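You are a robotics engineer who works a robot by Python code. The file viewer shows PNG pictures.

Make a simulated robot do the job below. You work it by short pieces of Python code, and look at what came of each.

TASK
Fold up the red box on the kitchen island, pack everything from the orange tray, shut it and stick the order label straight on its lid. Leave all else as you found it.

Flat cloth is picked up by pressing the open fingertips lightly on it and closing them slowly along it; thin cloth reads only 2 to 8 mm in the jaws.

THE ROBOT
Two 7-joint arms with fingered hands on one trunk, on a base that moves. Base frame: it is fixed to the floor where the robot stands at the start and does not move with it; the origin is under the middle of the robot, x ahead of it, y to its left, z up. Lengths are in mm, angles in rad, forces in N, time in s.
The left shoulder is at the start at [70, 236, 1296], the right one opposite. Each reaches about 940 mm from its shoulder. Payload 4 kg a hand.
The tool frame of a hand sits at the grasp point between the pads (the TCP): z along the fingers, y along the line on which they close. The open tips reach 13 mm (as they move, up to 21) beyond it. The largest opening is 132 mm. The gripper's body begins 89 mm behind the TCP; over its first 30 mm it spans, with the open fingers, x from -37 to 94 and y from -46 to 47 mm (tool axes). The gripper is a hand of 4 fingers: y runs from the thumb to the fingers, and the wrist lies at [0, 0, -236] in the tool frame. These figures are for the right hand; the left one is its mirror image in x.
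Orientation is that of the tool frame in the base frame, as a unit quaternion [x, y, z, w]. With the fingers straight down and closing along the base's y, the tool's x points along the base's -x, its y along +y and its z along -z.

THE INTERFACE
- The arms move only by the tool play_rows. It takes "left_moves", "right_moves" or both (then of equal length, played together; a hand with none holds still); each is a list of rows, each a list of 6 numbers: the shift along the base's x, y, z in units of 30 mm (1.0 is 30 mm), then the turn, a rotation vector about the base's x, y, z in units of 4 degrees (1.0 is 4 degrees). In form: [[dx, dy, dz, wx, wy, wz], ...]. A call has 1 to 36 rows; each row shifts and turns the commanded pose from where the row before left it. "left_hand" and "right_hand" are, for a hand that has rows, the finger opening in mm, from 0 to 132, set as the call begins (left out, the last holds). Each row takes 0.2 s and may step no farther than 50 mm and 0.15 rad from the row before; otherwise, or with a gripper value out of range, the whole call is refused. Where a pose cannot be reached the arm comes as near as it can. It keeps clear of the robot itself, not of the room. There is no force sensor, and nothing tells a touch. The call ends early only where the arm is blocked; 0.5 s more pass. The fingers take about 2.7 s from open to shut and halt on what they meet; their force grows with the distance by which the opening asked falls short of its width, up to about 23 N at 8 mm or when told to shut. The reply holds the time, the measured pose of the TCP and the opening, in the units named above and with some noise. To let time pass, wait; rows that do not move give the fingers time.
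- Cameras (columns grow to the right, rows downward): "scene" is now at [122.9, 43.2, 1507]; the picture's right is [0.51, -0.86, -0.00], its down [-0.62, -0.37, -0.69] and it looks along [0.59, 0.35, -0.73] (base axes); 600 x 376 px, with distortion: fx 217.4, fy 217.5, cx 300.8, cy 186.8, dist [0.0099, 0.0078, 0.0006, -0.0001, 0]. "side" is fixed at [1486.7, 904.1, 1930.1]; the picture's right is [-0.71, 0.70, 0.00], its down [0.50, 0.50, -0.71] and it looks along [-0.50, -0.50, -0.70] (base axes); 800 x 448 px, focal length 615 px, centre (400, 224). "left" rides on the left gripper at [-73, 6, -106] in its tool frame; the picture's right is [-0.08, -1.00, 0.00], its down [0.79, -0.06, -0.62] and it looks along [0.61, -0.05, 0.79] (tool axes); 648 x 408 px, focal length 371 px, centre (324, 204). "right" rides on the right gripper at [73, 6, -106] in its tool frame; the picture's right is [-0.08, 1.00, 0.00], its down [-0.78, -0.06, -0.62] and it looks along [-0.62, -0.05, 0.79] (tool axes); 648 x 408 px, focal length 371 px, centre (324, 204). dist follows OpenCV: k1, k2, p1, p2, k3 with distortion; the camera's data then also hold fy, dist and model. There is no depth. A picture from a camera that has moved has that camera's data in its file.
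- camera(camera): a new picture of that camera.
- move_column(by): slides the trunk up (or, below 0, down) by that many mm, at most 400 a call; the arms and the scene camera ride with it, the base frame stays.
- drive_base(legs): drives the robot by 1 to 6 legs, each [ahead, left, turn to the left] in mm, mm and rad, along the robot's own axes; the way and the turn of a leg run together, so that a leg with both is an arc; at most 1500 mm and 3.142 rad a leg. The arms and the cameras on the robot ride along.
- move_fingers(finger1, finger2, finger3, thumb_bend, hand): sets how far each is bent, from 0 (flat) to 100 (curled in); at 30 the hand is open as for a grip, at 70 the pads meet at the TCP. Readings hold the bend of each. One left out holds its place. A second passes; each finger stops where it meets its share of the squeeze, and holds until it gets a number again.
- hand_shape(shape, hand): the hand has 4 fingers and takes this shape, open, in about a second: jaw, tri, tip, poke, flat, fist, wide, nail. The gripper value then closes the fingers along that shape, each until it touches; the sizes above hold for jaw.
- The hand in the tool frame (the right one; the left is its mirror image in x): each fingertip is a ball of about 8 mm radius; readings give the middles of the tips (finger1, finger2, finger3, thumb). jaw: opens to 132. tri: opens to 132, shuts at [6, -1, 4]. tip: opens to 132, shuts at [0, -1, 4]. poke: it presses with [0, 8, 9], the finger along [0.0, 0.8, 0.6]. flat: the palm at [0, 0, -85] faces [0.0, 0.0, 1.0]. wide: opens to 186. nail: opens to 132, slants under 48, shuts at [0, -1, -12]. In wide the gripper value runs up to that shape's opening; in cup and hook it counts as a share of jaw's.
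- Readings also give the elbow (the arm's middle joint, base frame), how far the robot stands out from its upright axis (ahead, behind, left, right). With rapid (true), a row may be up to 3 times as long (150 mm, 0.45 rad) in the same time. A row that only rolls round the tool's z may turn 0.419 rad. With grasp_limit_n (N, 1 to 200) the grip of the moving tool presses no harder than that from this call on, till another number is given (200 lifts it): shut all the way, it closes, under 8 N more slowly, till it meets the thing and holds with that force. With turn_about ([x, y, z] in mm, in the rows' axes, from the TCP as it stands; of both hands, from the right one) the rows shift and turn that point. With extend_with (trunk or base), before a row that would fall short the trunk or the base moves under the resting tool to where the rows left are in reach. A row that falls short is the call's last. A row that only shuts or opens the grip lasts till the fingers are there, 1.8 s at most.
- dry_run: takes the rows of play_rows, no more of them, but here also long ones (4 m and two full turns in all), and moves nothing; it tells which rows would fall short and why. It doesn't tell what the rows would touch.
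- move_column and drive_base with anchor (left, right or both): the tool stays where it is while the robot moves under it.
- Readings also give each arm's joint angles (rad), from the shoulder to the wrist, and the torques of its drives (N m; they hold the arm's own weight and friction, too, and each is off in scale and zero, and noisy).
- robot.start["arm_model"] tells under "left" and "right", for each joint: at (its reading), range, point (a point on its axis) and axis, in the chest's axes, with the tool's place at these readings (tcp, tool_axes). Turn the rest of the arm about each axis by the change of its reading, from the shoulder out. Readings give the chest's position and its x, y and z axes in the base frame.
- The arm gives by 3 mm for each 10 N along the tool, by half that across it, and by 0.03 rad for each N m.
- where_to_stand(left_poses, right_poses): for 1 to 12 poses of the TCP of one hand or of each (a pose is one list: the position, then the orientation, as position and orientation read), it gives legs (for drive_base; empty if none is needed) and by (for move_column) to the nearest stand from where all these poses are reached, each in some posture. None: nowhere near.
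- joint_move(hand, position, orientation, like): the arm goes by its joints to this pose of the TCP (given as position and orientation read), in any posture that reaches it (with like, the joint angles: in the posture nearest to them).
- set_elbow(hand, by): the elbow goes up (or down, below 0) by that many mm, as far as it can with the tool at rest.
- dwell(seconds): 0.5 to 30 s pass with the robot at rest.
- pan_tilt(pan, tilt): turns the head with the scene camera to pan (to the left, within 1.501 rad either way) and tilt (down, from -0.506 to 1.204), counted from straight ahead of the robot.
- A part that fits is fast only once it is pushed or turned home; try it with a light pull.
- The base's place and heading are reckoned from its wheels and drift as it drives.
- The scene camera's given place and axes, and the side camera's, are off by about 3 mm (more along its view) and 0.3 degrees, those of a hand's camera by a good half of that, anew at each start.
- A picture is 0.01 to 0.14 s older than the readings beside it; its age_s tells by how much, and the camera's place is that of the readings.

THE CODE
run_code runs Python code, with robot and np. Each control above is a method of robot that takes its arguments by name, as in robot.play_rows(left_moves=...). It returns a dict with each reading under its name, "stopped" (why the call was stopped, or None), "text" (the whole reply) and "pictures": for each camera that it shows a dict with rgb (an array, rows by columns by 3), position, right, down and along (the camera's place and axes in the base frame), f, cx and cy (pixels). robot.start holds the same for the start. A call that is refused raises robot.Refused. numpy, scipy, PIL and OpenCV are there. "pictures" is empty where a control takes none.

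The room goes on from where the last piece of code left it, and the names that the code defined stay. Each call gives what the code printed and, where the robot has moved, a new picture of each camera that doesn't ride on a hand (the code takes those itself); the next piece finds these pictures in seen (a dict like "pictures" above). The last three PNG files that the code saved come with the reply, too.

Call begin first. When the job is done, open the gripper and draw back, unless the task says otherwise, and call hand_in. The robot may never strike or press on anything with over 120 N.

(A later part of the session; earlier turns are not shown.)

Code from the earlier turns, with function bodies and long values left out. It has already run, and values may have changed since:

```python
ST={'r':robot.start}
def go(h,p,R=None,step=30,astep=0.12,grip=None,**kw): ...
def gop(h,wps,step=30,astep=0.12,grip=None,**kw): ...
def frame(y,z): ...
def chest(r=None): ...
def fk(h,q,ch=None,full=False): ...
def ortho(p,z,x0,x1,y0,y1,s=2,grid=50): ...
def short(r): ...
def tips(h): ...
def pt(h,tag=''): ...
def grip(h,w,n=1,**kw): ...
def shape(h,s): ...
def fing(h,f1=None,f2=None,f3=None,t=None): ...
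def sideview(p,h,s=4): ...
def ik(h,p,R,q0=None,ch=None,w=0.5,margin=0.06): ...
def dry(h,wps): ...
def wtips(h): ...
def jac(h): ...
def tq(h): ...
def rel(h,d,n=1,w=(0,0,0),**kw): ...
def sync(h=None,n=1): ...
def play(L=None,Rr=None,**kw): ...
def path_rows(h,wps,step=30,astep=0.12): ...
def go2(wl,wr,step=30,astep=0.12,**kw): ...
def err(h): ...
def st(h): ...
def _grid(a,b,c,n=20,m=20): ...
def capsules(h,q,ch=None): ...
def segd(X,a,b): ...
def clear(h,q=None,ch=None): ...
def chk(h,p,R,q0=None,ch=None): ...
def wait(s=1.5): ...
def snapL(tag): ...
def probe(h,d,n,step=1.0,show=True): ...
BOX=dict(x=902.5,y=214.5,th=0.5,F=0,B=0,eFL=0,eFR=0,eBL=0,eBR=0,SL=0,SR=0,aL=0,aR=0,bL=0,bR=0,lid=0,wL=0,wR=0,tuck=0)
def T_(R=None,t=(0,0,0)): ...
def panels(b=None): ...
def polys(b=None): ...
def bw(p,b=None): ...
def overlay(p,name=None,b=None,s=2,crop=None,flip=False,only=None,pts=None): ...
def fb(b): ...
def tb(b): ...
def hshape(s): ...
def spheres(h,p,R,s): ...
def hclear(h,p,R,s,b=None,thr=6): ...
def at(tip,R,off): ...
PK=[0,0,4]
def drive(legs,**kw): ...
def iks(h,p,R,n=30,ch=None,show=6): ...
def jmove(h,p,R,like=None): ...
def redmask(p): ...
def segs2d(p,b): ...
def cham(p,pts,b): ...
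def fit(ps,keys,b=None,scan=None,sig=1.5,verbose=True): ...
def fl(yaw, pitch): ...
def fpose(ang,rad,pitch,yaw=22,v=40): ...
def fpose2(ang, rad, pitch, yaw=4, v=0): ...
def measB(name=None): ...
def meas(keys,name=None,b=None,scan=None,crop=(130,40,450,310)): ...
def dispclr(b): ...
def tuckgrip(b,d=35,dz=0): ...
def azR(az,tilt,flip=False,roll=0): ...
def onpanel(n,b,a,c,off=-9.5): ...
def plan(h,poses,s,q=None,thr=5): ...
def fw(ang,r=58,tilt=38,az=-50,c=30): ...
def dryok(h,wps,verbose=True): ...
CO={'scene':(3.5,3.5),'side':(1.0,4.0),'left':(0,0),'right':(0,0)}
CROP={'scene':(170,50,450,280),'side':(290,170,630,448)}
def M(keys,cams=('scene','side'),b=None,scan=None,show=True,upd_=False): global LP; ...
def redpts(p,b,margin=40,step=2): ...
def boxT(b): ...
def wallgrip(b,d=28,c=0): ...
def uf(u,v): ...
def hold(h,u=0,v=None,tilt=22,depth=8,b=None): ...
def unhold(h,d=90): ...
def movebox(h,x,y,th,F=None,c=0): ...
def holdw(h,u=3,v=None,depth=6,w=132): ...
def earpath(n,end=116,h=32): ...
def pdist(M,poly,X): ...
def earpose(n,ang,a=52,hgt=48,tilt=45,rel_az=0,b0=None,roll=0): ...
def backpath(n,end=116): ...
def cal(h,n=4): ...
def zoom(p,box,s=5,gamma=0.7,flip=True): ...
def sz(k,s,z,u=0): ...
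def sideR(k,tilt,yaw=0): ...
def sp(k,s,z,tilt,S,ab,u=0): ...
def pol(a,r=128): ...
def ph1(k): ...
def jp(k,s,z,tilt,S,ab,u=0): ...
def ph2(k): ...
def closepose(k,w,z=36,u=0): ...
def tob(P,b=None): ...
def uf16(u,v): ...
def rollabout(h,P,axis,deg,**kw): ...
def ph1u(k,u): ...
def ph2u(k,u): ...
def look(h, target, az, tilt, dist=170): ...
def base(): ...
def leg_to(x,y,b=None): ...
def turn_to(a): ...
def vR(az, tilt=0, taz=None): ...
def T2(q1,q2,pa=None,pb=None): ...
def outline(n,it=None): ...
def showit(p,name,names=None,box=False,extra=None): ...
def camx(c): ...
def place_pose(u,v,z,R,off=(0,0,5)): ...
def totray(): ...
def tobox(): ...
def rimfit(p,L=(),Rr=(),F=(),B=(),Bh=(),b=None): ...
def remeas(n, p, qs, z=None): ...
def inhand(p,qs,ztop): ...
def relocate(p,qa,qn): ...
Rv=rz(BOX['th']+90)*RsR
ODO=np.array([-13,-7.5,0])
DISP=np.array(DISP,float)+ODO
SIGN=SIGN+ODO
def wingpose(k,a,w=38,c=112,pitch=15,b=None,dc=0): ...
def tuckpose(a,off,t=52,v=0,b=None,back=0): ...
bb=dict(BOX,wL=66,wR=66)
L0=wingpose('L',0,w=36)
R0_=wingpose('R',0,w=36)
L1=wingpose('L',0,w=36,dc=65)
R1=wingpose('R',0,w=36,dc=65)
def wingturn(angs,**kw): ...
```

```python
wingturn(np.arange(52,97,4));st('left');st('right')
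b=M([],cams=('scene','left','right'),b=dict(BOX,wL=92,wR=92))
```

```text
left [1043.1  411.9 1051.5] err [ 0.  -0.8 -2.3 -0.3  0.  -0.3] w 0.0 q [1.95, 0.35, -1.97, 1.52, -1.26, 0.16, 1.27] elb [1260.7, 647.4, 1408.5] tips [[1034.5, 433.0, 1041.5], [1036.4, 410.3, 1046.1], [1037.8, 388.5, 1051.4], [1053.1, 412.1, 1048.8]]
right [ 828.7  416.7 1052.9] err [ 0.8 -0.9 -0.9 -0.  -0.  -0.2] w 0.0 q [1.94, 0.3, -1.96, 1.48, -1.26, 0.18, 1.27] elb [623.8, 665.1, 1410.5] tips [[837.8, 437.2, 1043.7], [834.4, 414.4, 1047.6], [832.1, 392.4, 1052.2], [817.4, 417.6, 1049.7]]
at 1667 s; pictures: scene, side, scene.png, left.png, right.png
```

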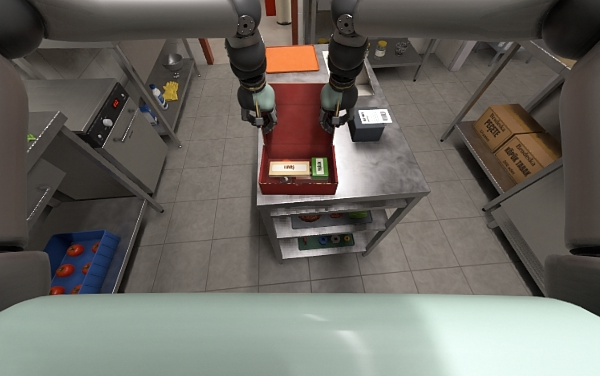

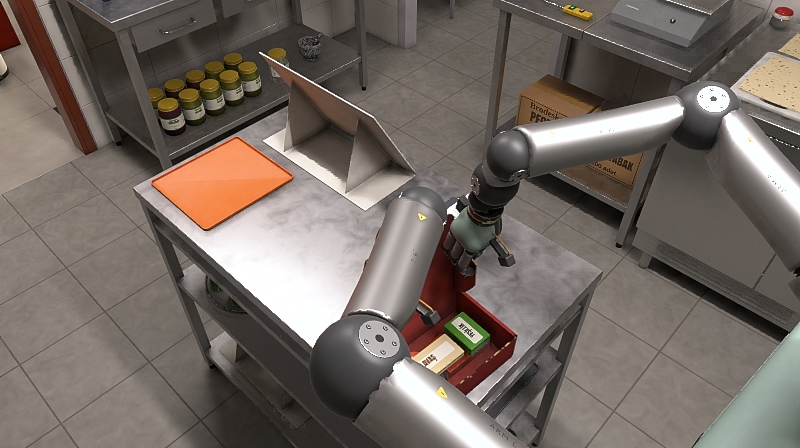

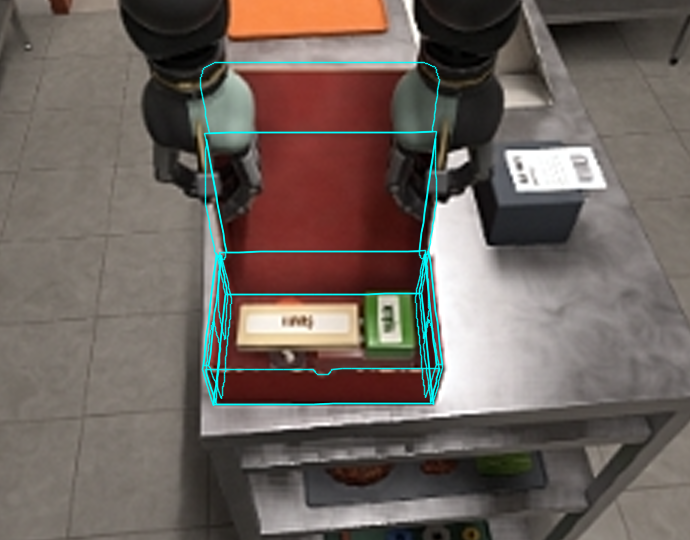

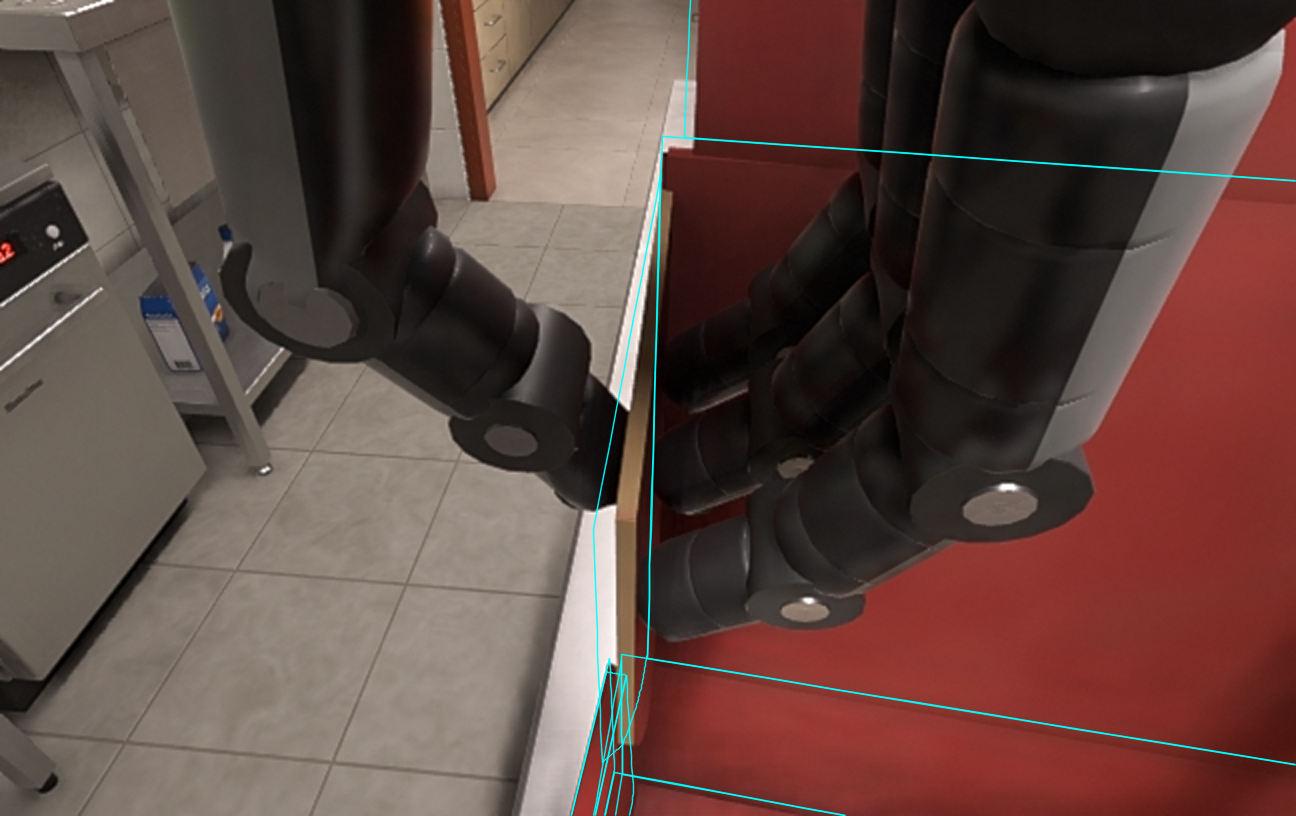

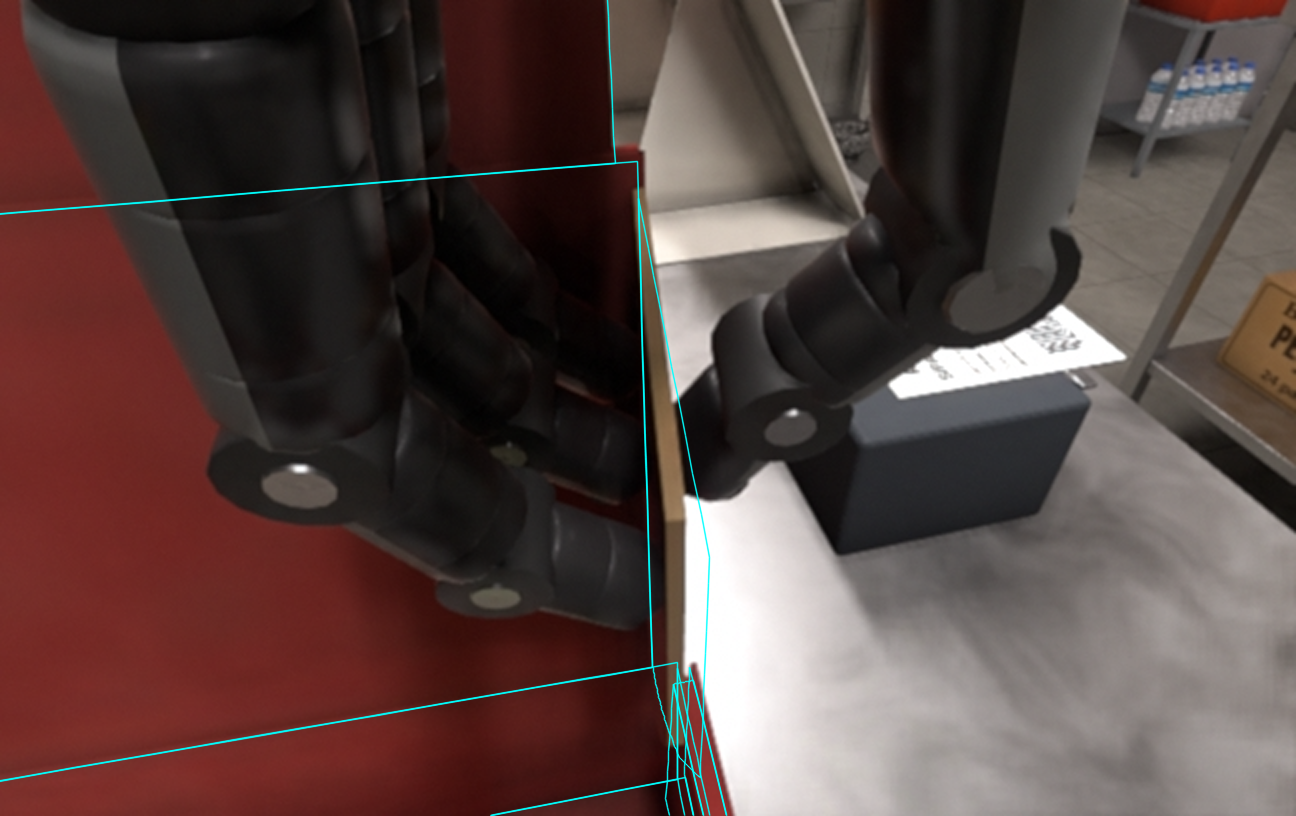

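```python
wingturn([94]);wait(18)
wingturn(np.arange(90,69,-4))
play([[0]*6]*6,[[0]*6]*6,left_hand=40,right_hand=40);wait(1)
L1=wingpose('L',70,w=36,dc=70);R1=wingpose('R',70,w=36,dc=70)
go2([L1[:2]],[R1[:2]],step=12)
go2([(bw([-25,200,270]),Rv)],[(bw([-25,-200,270]),Rv)],step=22,left_hand=110,right_hand=110);wait(1)
b=M(['x','y','th','lid','wL','wR'],cams=('scene','left','right'),b=dict(BOX,wL=68,wR=68))
```

```text
{'x': 936.7, 'y': 468.9, 'th': -91.6, 'lid': 0.0, 'wL': 67.4, 'wR': 70.6} inl 0.52
at 1696 s; pictures: scene, side, scene.png, left.png, right.png
```

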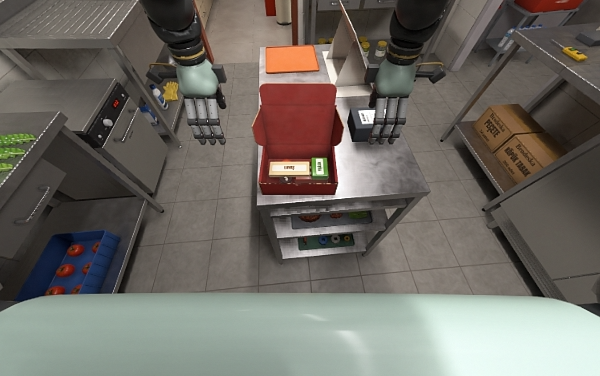

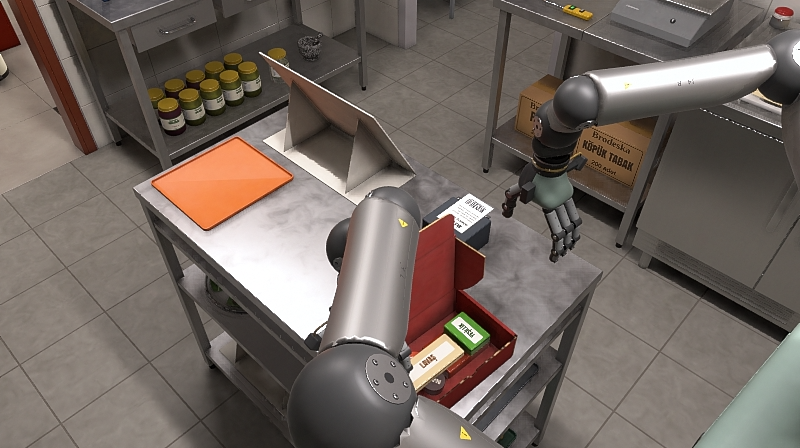

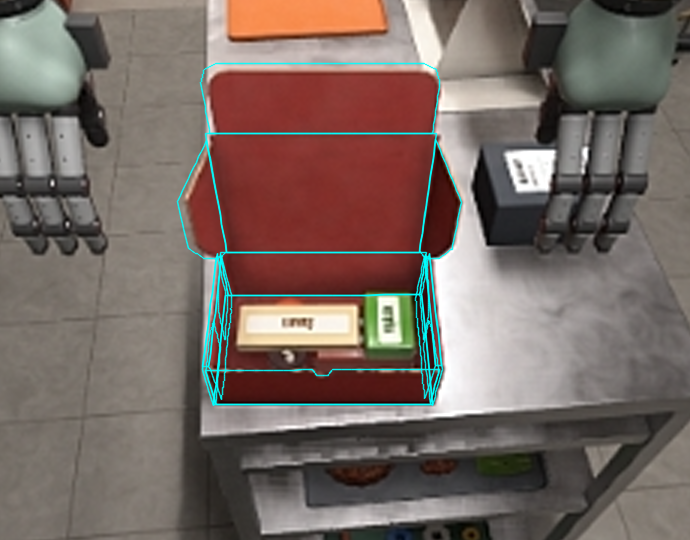

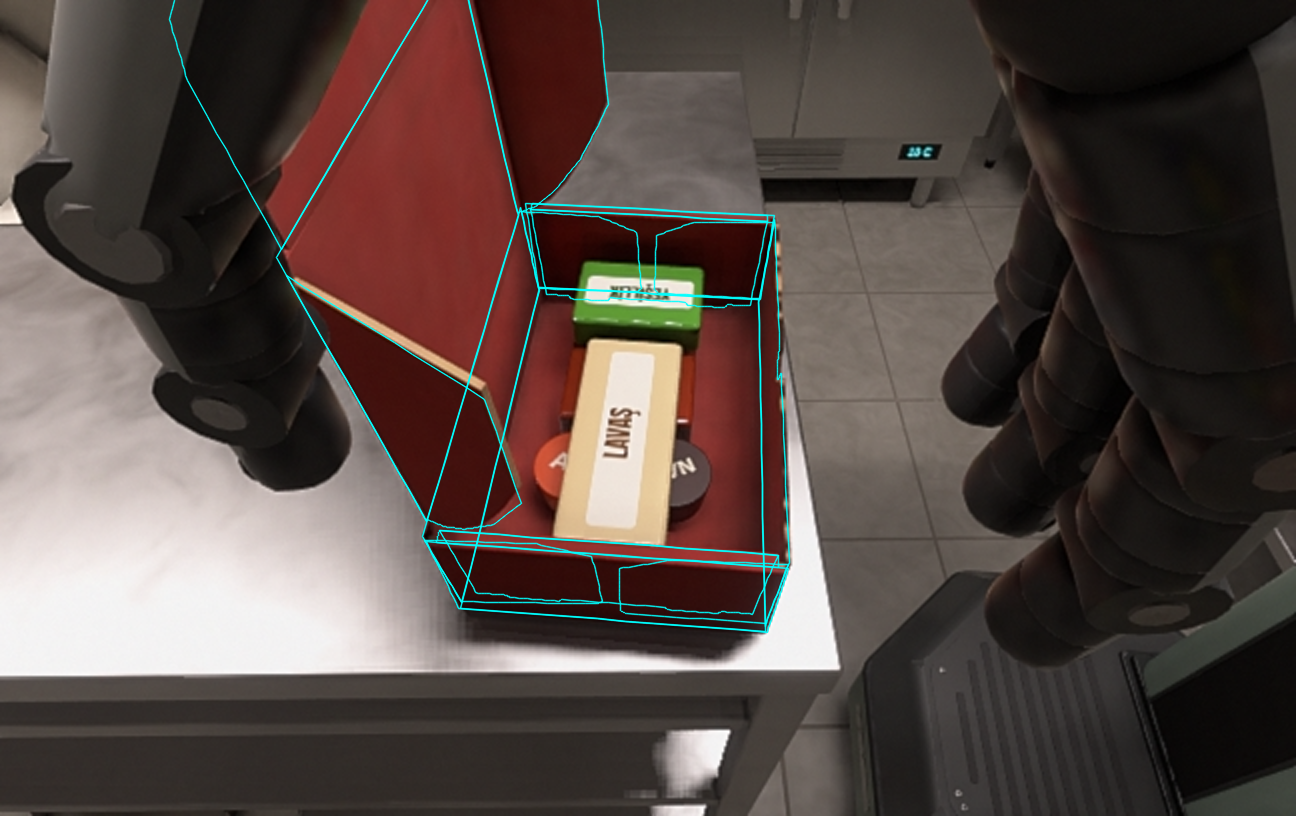

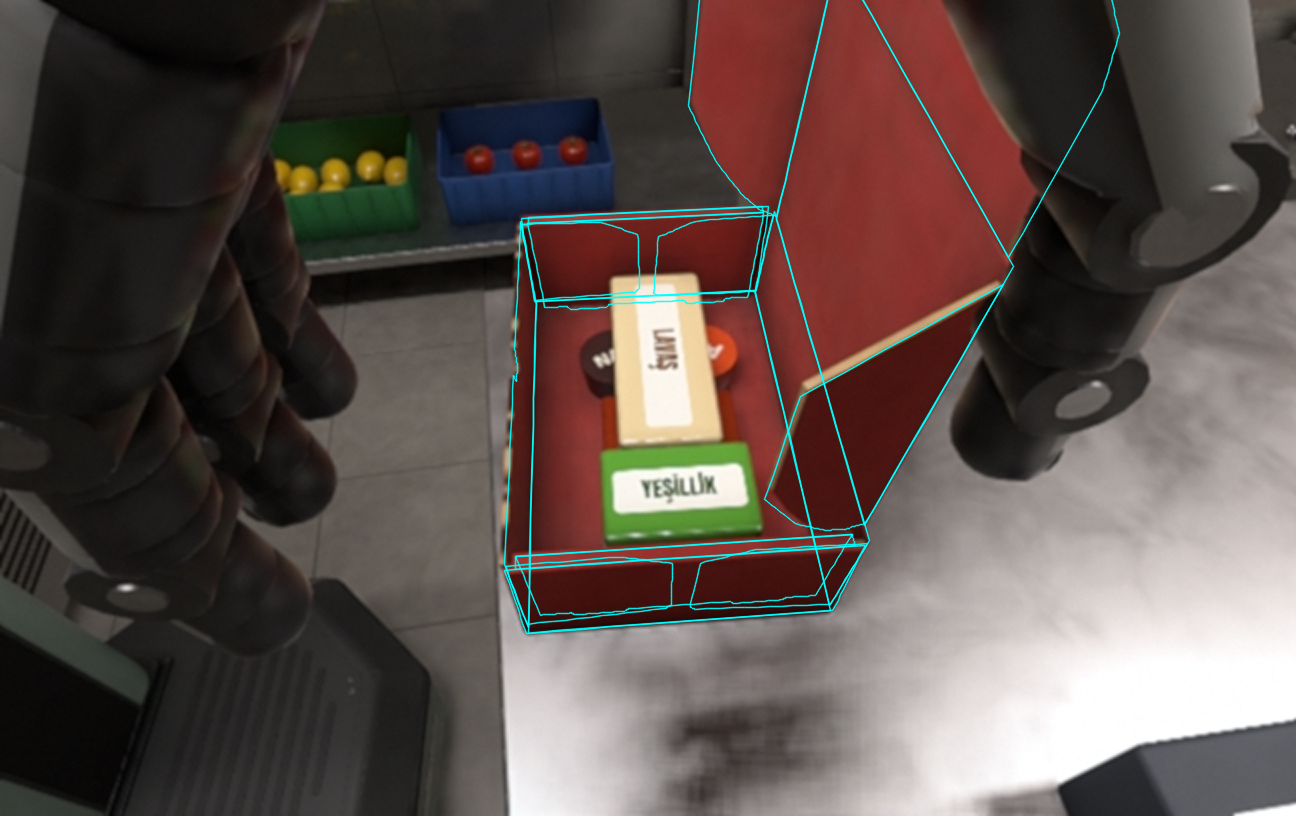

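```python
BOX.update(x=936.7,y=468.6,th=-91.5,wL=67.5,wR=70.5,B=86.8,lid=0)
VT=-45
def toff(a): return float(np.interp(a,[0,40,90],[8,3,-14]))
TP=[tuckpose(a,toff(a),v=VT) for a in np.arange(0,89,4)]
q=None
for i in (0,7,15,22): q=chk('right',*TP[i][:2],q)
up=tuckpose(0,toff(0),v=VT,back=50)
gop('right',[(bw([-10,-130,350]),Rv),(up[0]+[0,10,10],up[1]),up[:2]],step=20,grip=40);wait(0.5)
go('right',*TP[0][:2],step=10);wait(0.5);st('right')
go('left',bw([20,215,330]),Rv,step=20)
b=M([],cams=('right','left'))
```

```text
right [ 889.2  375.6 1146.7] e 0.0 0.0 q [2.15, -0.12, -2.38, 0.97, -1.09, 0.88, -0.48] elb [ 759.3  681.3 1467.1] clear sign/table (368, 347)
right [ 889.9  402.1 1141.2] e 0.0 0.0 q [2.3, 0.13, -2.23, 1.67, -0.93, 0.15, -0.05] elb [ 678.3  711.2 1516.5] clear sign/table (425, 328)
right [ 890.5  425.  1121.1] e 0.0 0.0 q [2.3, 0.06, -2.28, 2.02, -0.97, -0.48, 0.31] elb [ 701.8  709.1 1515.8] clear sign/table (469, 278)
right [ 890.8  433.8 1096. ] e 0.0 0.0 q [2.15, -0.23, -2.41, 2.06, -1.32, -0.87, 0.88] elb [ 796.6  688.2 1463.7] clear sign/table (489, 222)
right [ 890.5  375.5 1144.8] err [ 1.3 -0.1 -1.9  0.1  0.1  0. ] w 40.0 q [2.14, -0.09, -2.34, 0.98, -1.13, 0.84, -0.5] elb [755.5, 680.8, 1469.2] tips [[868.3, 403.6, 1138.2], [891.3, 403.0, 1137.2], [914.2, 403.1, 1138.0], [889.0, 345.5, 1144.5]]
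at 1704 s; pictures: scene, side, right.png, left.png
```

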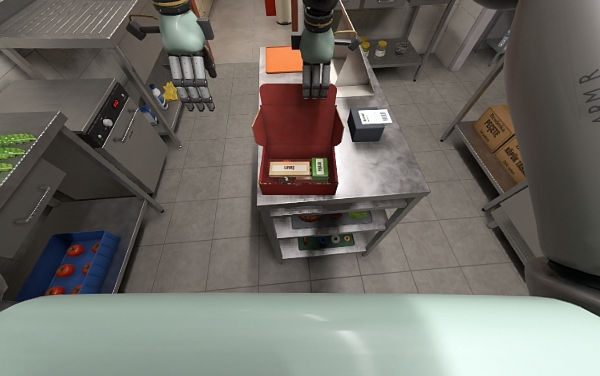

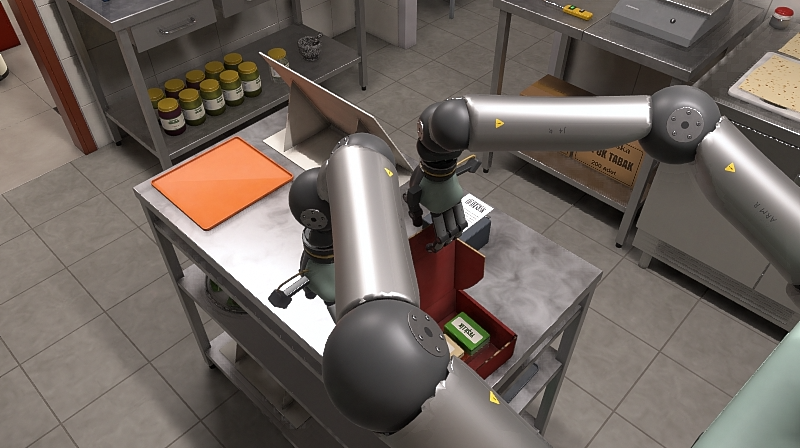

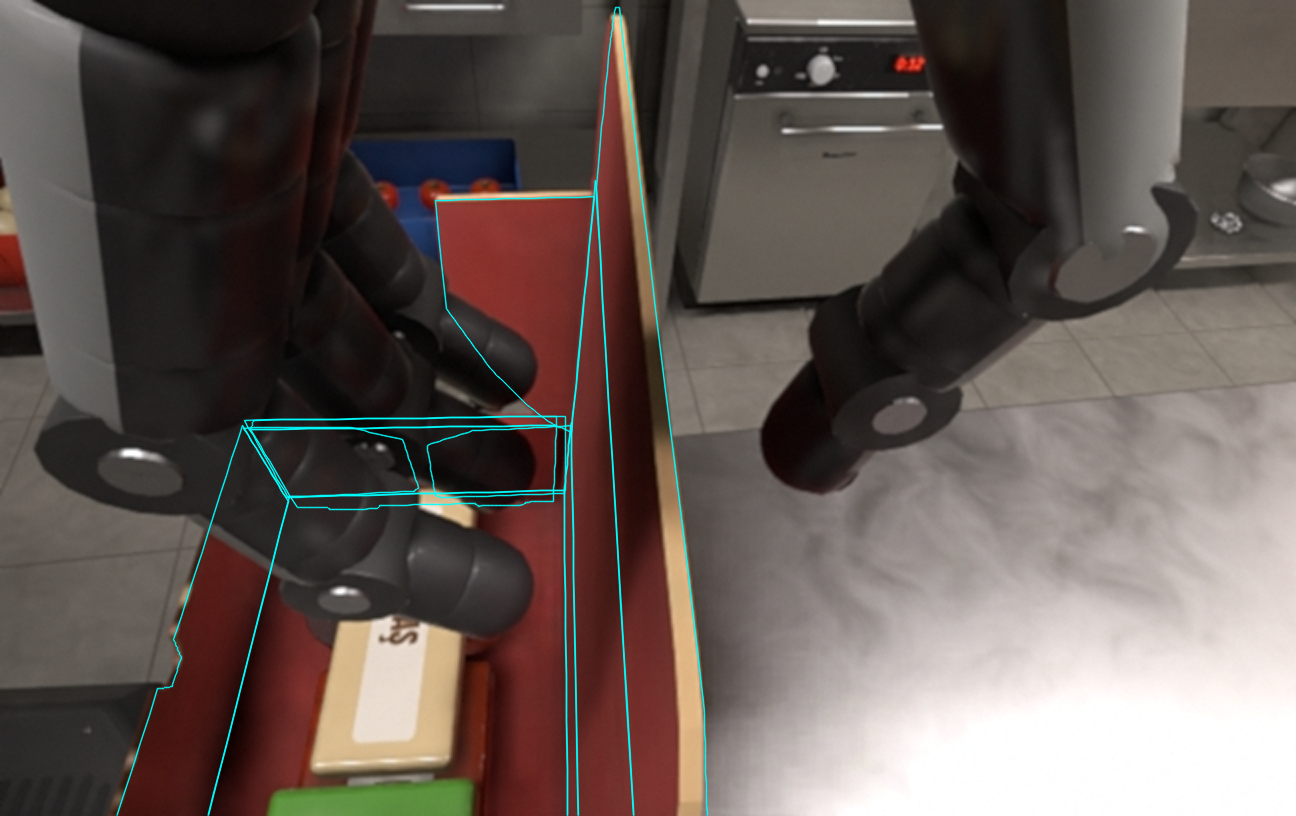

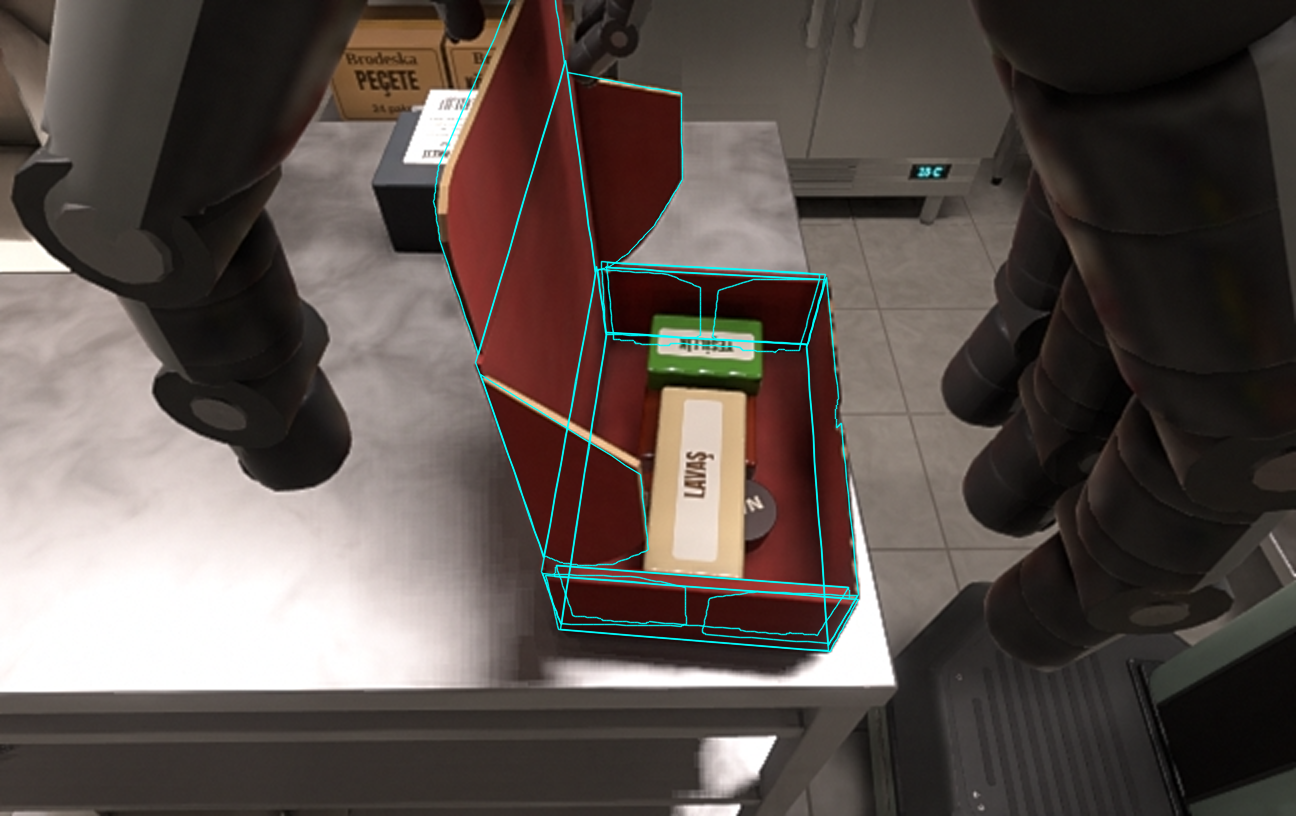

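```python
grip('right',0,6,grasp_limit_n=14);wait(1.5);pt('right')
gop('right',[(p,R,1) for p,R,_ in TP[1:12]]);wait(0.5);st('right')
b=M(['lid','tuck'],cams=('left',),b=TP[11][2])
```

```text
jaw 0.0 [71.0, 71.0, 71.0, 70.0] [[23.4, 7.4, 5.2], [0.3, 5.3, 4.9], [-23.1, 5.8, 5.4], [0.6, -10.5, 3.7]]
right [ 892.   415.5 1137.7] err [ 1.7  0.5  5.  -0.6 -0.2 -0. ] w 0.0 q [2.24, 0.2, -2.12, 1.9, -1.04, -0.26, 0.08] elb [654.9, 704.7, 1500.2] tips [[869.2, 416.7, 1131.3], [892.1, 415.1, 1131.0], [915.4, 415.2, 1132.6], [891.8, 403.4, 1142.9]]
{'lid': 4.9, 'tuck': 18.0} inl 0.66
at 1711 s; pictures: scene, side, left.png
```

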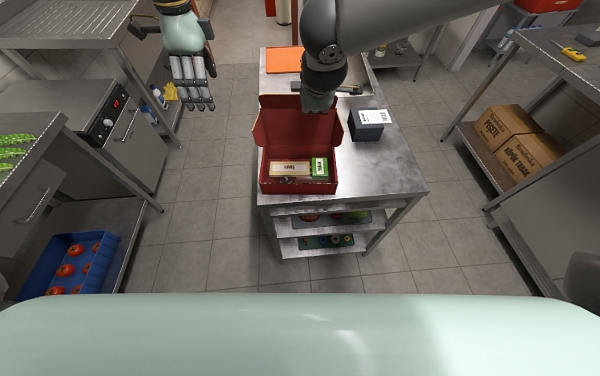

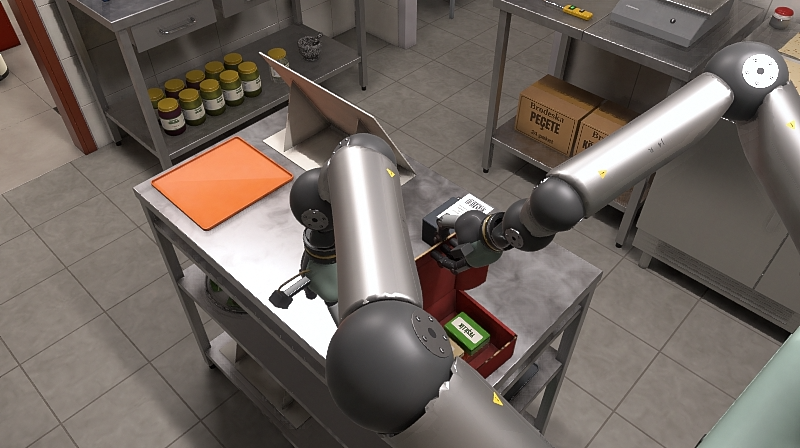

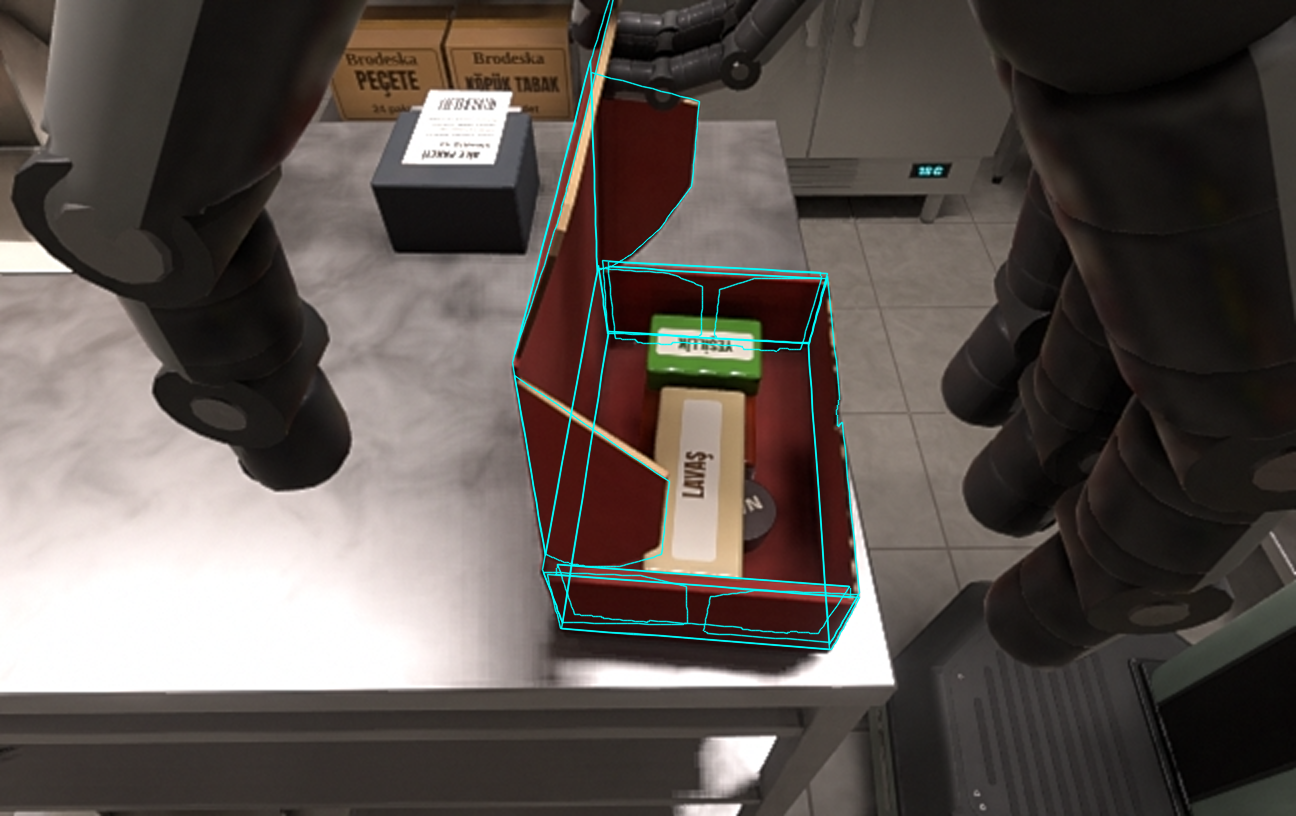

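```python
for i0,i1 in((12,15),(15,19),(19,23)):
    gop('right',[(p,R,1) for p,R,_ in TP[i0:i1]]);wait(0.5);print(err('right'),ST['r']['right_grip_width'],np.round(ST['r']['right_joint angles'],2))
    pl=camx('left');b=fit([pl],['lid','tuck'],dict(TP[i1-1][2]),scan={'tuck':range(10,100,5)})
    if np.abs(err('right')[:3]).max()>9: break
overlay(pl,'l.png',b,flip=True)
```

```text
[ 2.2  0.6  1.2 -0.5  0.1  0.2] 0.0 [ 2.2  0.1 -2.2  2.  -1.1 -0.5  0.2]
{'lid': 2.0, 'tuck': 42.3} inl 0.54
[ 1.9  1.5  0.1 -0.4 -0.2  0.2] 0.0 [ 2.2  0.  -2.2  2.1 -1.2 -0.7  0.5]
{'lid': 0.6, 'tuck': 64.4} inl 0.56
[ 1.9  2.  -0.4  0.   0.1  0.4] 0.0 [ 2.1 -0.2 -2.4  2.1 -1.4 -0.9  0.9]
{'lid': 0.5, 'tuck': 80.2} inl 0.75
at 1716 s; pictures: scene, side, l.png
```

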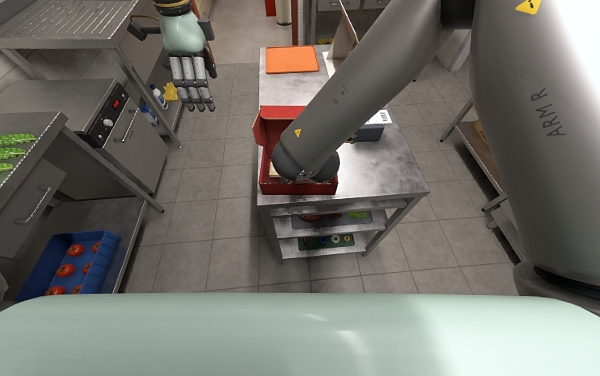

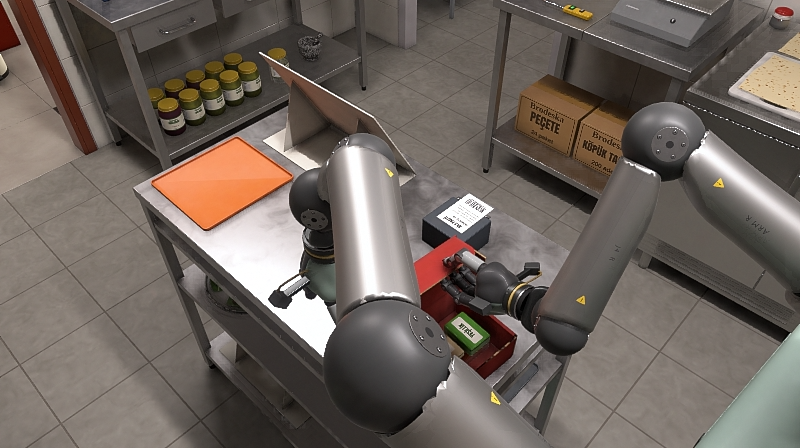

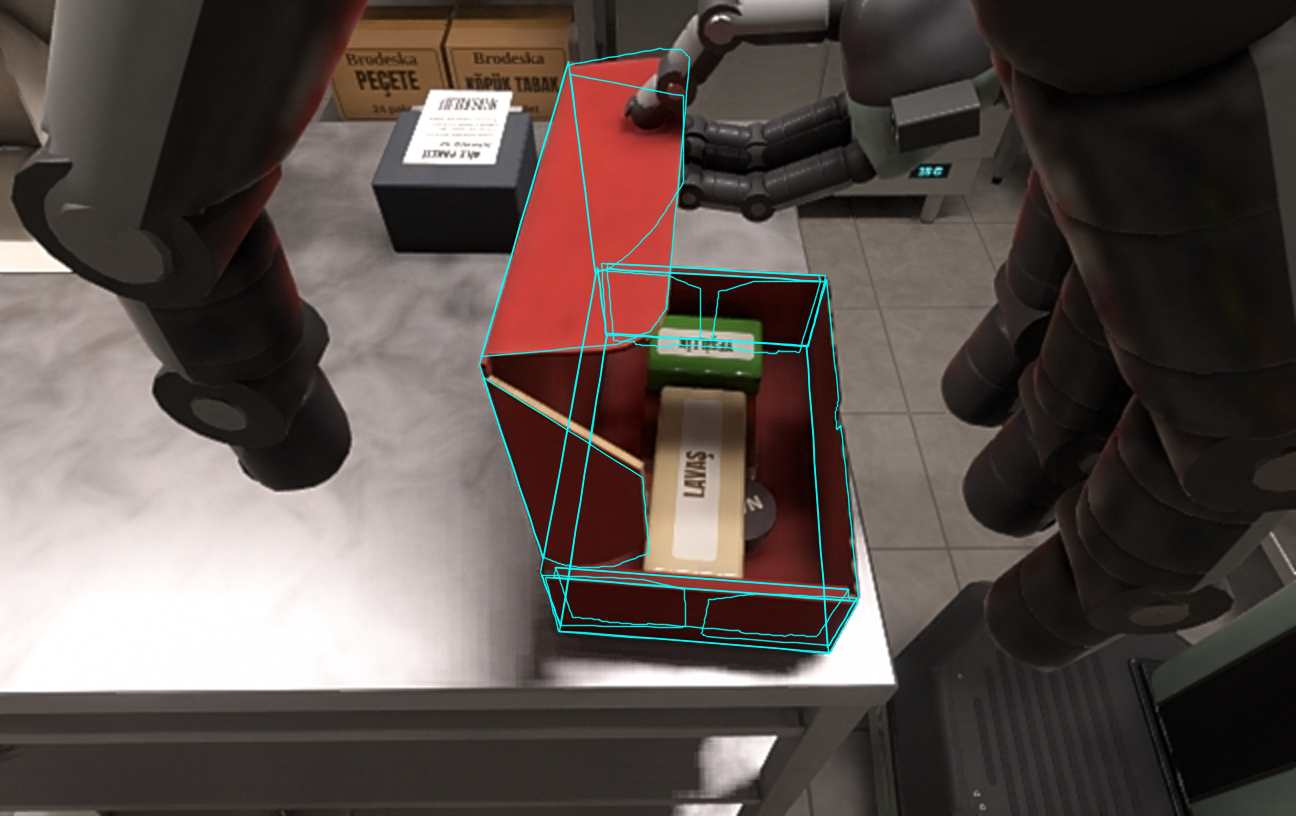

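```python
gop('right',[(*tuckpose(a,-14-(a-88),v=VT)[:2],1) for a in(91,94,97)]);wait(1);print(err('right'))
pl=camx('left');b=fit([pl],['lid','tuck'],dict(BOX,tuck=90));wait(21)
gop('right',[(*tuckpose(a,-14-(a-88),v=VT)[:2],1) for a in(93,88)]+[(p,R,1) for p,R,_ in TP[21:18:-1]])
grip('right',50,6);wait(1)
go('right',*tuckpose(76,toff(76),v=VT,back=60)[:2],step=12)
gop('right',[(bw([-70,-150,290]),azR(BOX['th'],25,flip=True)),(bw([-25,-200,270]),Rv)],step=22,grip=110);wait(0.5)
b=M(['x','y','th','lid','tuck'],cams=('left','right'),b=dict(BOX,tuck=68))
```

```text
[ 1.3  1.  -0.3 -0.2  0.2  0.2]
{'lid': 0.4, 'tuck': 83.8} inl 0.73
{'x': 936.7, 'y': 467.2, 'th': -91.9, 'lid': 0.0, 'tuck': 72.6} inl 0.6
at 1750 s; pictures: scene, side, left.png, right.png
```

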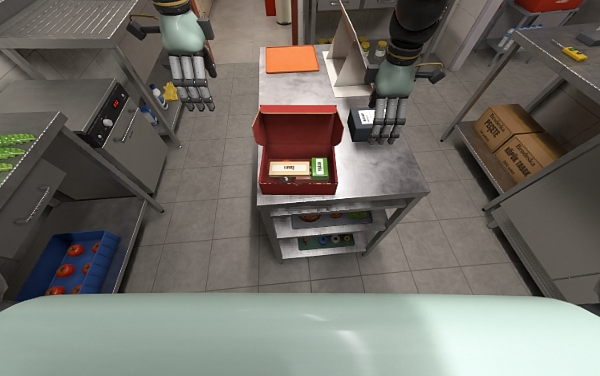

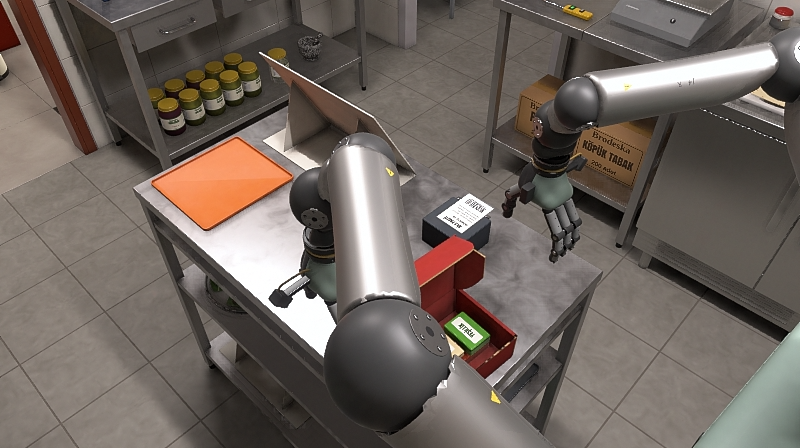

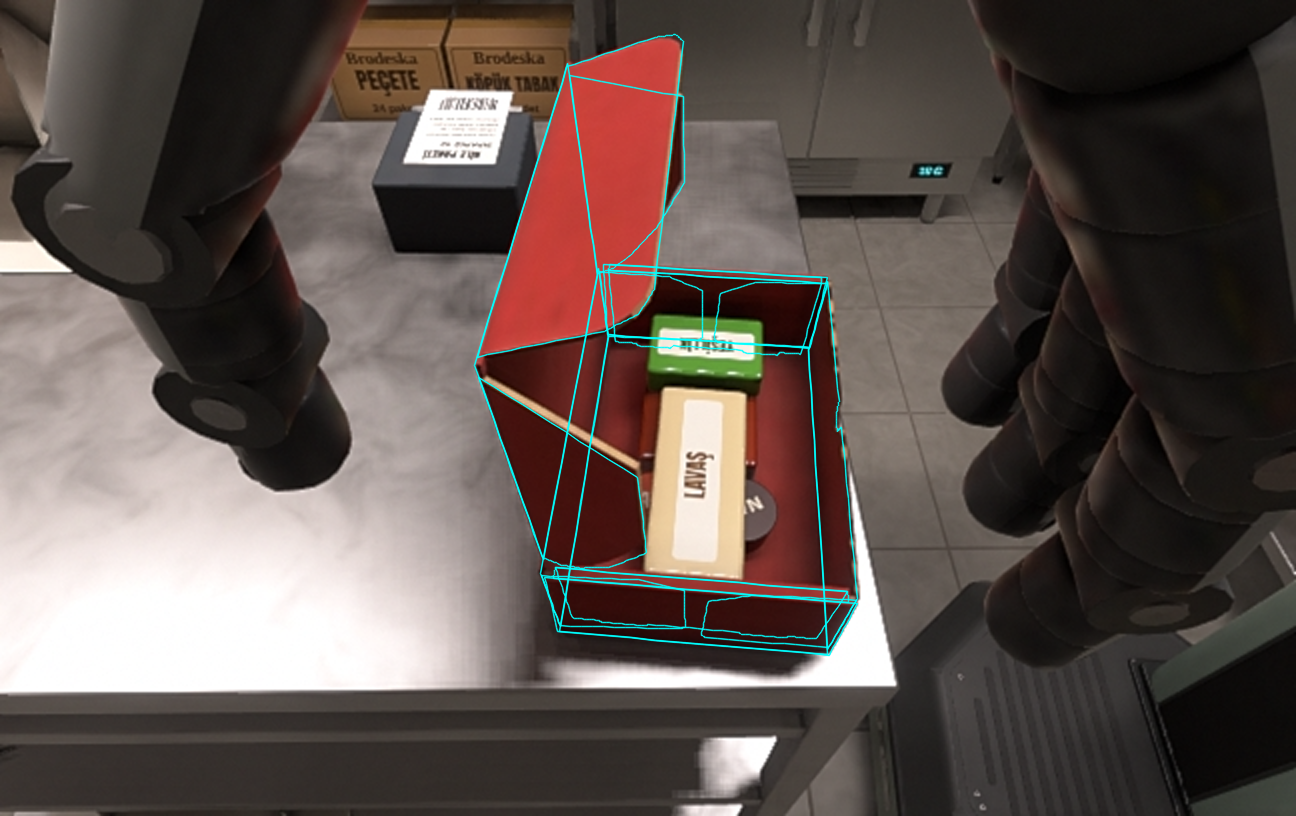

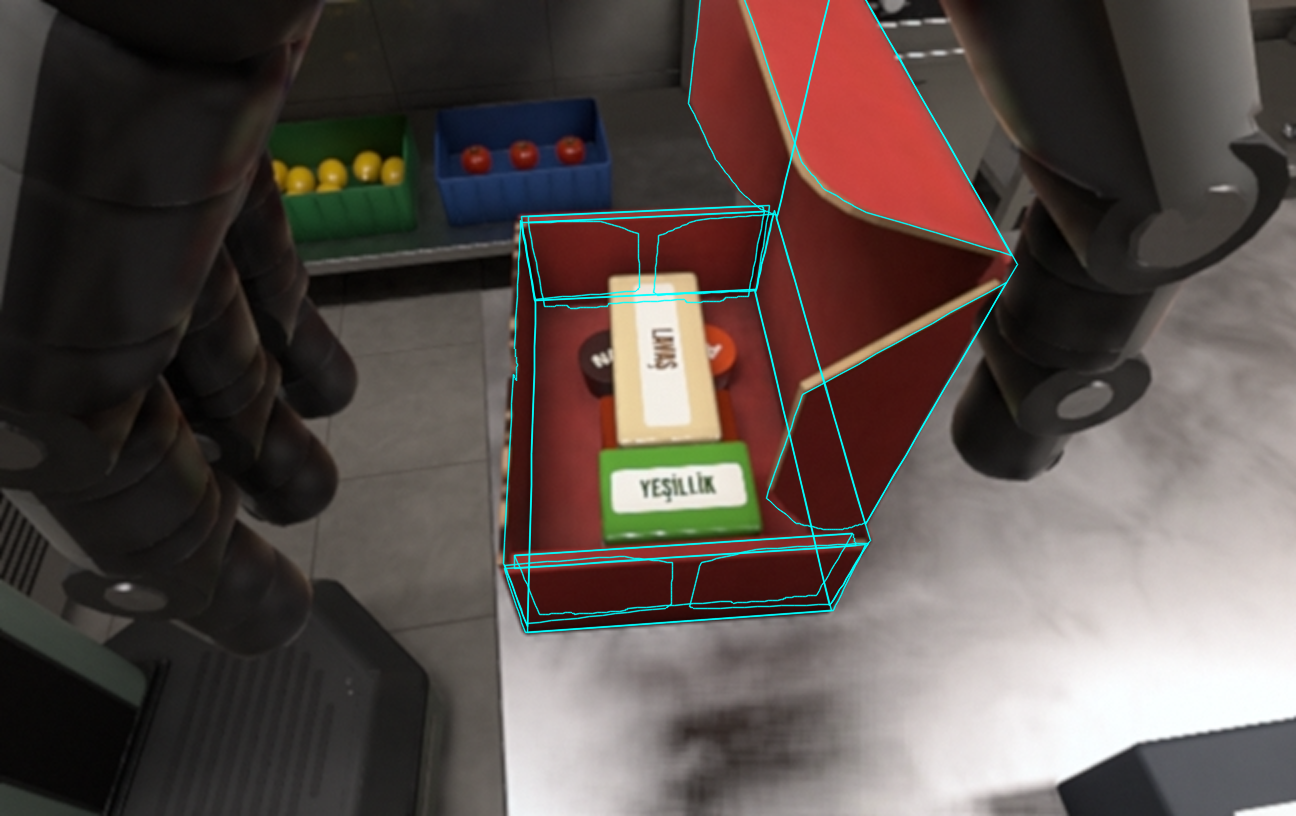

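```python
BOX.update(x=936.7,y=468.0,th=-91.6,tuck=72.5)
def wp(k,a,phi,tilt=68,w=40,c=103,out=0,yaw=0):
    b=dict(BOX,**{'w'+k:a,'lid':180-BOX['B']-phi});sg=-1 if k=='L' else 1
    P=onpanel('w'+k,b,w,sg*c,-9.6-out);R=sideR(k,tilt,yaw);return at(P,R,PK),R,b
PH0=180-BOX['B']
for h,k in(('left','L'),('right','R')):
    for tl in (72,):
        print(h,tl);plan(h,[wp(k,68,PH0,tl,out=20),wp(k,68,PH0,tl),wp(k,96,PH0,tl),wp(k,96,65,tl),wp(k,96,38,tl)],'poke',thr=8)
```

```text
left 72
left [1093.1  400.3 1041.1] e 0.0 0.0 q [1.23, 0.72, -1.26, 0.95, -1.16, 0.98, 0.33] elb [1376.9  692.4 1216.9] clear sign/table (563, 166)
       
left [1074.8  408.3 1041.5] e 0.0 0.0 q [1.17, 0.74, -1.17, 1.06, -1.13, 0.9, 0.4] elb [1382.8  700.9 1204.7] clear sign/table (554, 167)
       wL:th2:6 wL:thtip:1
left [1056.5  416.1 1041.9] e 0.0 0.0 q [1.12, 0.75, -1.11, 1.14, -1.1, 0.83, 0.46] elb [1385.8  707.3 1194.1] clear sign/table (544, 167)
       wL:th2:6 wL:thtip:1
left [1057.7  461.6 1012.9] e 0.0 0.0 q [0.95, 0.85, -1.02, 1.36, -1.01, 0.76, 0.51] elb [1414.6  746.4 1168.7] clear sign/table (579, 138)
       wL:th2:6 wL:thtip:1
left [1058.5  487.4  968.1] e 0.0 0.0 q [0.85, 0.87, -1.03, 1.39, -0.95, 0.75, 0.47] elb [1420.3  764.9 1150.7] clear sign/table (604, 93)
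       wL:th2:7 wL:thtip:1
right 72
right [ 776.8  409.1 1041.1] e 0.0 0.0 q [1.26, 0.75, -1.37, 1.06, -0.95, 1.0, 0.51] elb [ 486.5  724.  1221.9] clear sign/table (332, 166)
       
right [ 795.5  416.1 1041.5] e 0.0 0.0 q [1.22, 0.76, -1.31, 1.14, -0.93, 0.93, 0.56] elb [ 483.1  729.9 1213. ] clear sign/table (339, 167)
       wR:th2:6 wR:thtip:1
right [ 814.2  422.9 1041.9] e 0.0 0.0 q [1.18, 0.76, -1.26, 1.21, -0.91, 0.87, 0.6] elb [ 481.5  734.2 1205. ] clear sign/table (346, 167)
       wR:th2:6 wR:thtip:1
right [ 815.5  468.4 1012.9] e 0.0 0.0 q [1.04, 0.87, -1.2, 1.41, -0.82, 0.79, 0.64] elb [ 455.8  770.7 1184.1] clear sign/table (392, 138)
       wR:th2:6 wR:thtip:1
right [816.2 494.1 968.1] e 0.0 0.0 q [0.95, 0.89, -1.22, 1.44, -0.76, 0.77, 0.59] elb [ 451.4  787.  1166.4] clear sign/table (419, 93)
       wR:th2:7 wR:thtip:1
at 1750 s; pictures: none, as the robot has not moved
```

```python
go2([(bw([0,250,260]),sideR('L',20))],[(bw([0,-250,260]),sideR('R',20))],step=22)
shape('left','poke');shape('right','poke');wait(2.5)
TL=72
go2([(bw([30,230,210]),sideR('L',55)),wp('L',68,PH0,TL,out=30)[:2]],[(bw([30,-230,210]),sideR('R',55)),wp('R',70,PH0,TL,out=30)[:2]],step=18,astep=0.1)
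wait(0.5);eL=err('left')[:3];eR=err('right')[:3];print(eL,eR,tips('left')[3],tips('right')[3])
def both(seq,**kw):
    go2([(wp('L',a,ph,TL)[0]-0.7*eL,sideR('L',TL),1) for a,ph in seq],[(wp('R',a,ph,TL)[0]-0.7*eR,sideR('R',TL),1) for a,ph in seq],**kw)
go2([(wp('L',66,PH0,TL,out=3)[0]-0.7*eL,None)],[(wp('R',68,PH0,TL,out=3)[0]-0.7*eR,None)],step=8)
both([(a,PH0) for a in np.arange(70,97,3.25)]);wait(0.5);st('left');st('right')
b=M([],cams=('scene','left','right'),b=dict(BOX,wL=96,wR=96))
```

```text
[-0.4 -1.8 -2.7] [ 0.8 -1.2 -2.1] [0.4 0.2 4. ] [ 0.4 -0.4  4. ]
left [1056.9  417.6 1041.4] err [ 0.2  0.3 -2.4 -0.  -0.  -0.2] w 0.1 q [1.32, 0.85, -1.56, 1.3, -0.57, 0.97, 0.82] elb [1410.5, 717.6, 1237.8] tips [[1086.0, 439.8, 1062.4], [1085.4, 416.8, 1062.3], [1083.6, 394.2, 1062.1], [1053.0, 417.3, 1040.4]]
right [ 814.6  422.9 1041.6] err [ 0.9 -0.8 -1.8  0.1  0.1  0.3] w 0.0 q [1.33, 0.82, -1.58, 1.3, -0.53, 0.95, 0.86] elb [467.6, 737.0, 1237.3] tips [[787.1, 447.1, 1061.8], [786.8, 424.4, 1062.8], [786.4, 399.9, 1062.1], [818.2, 422.7, 1039.7]]
at 1767 s; pictures: scene, side, scene.png, left.png, right.png
```

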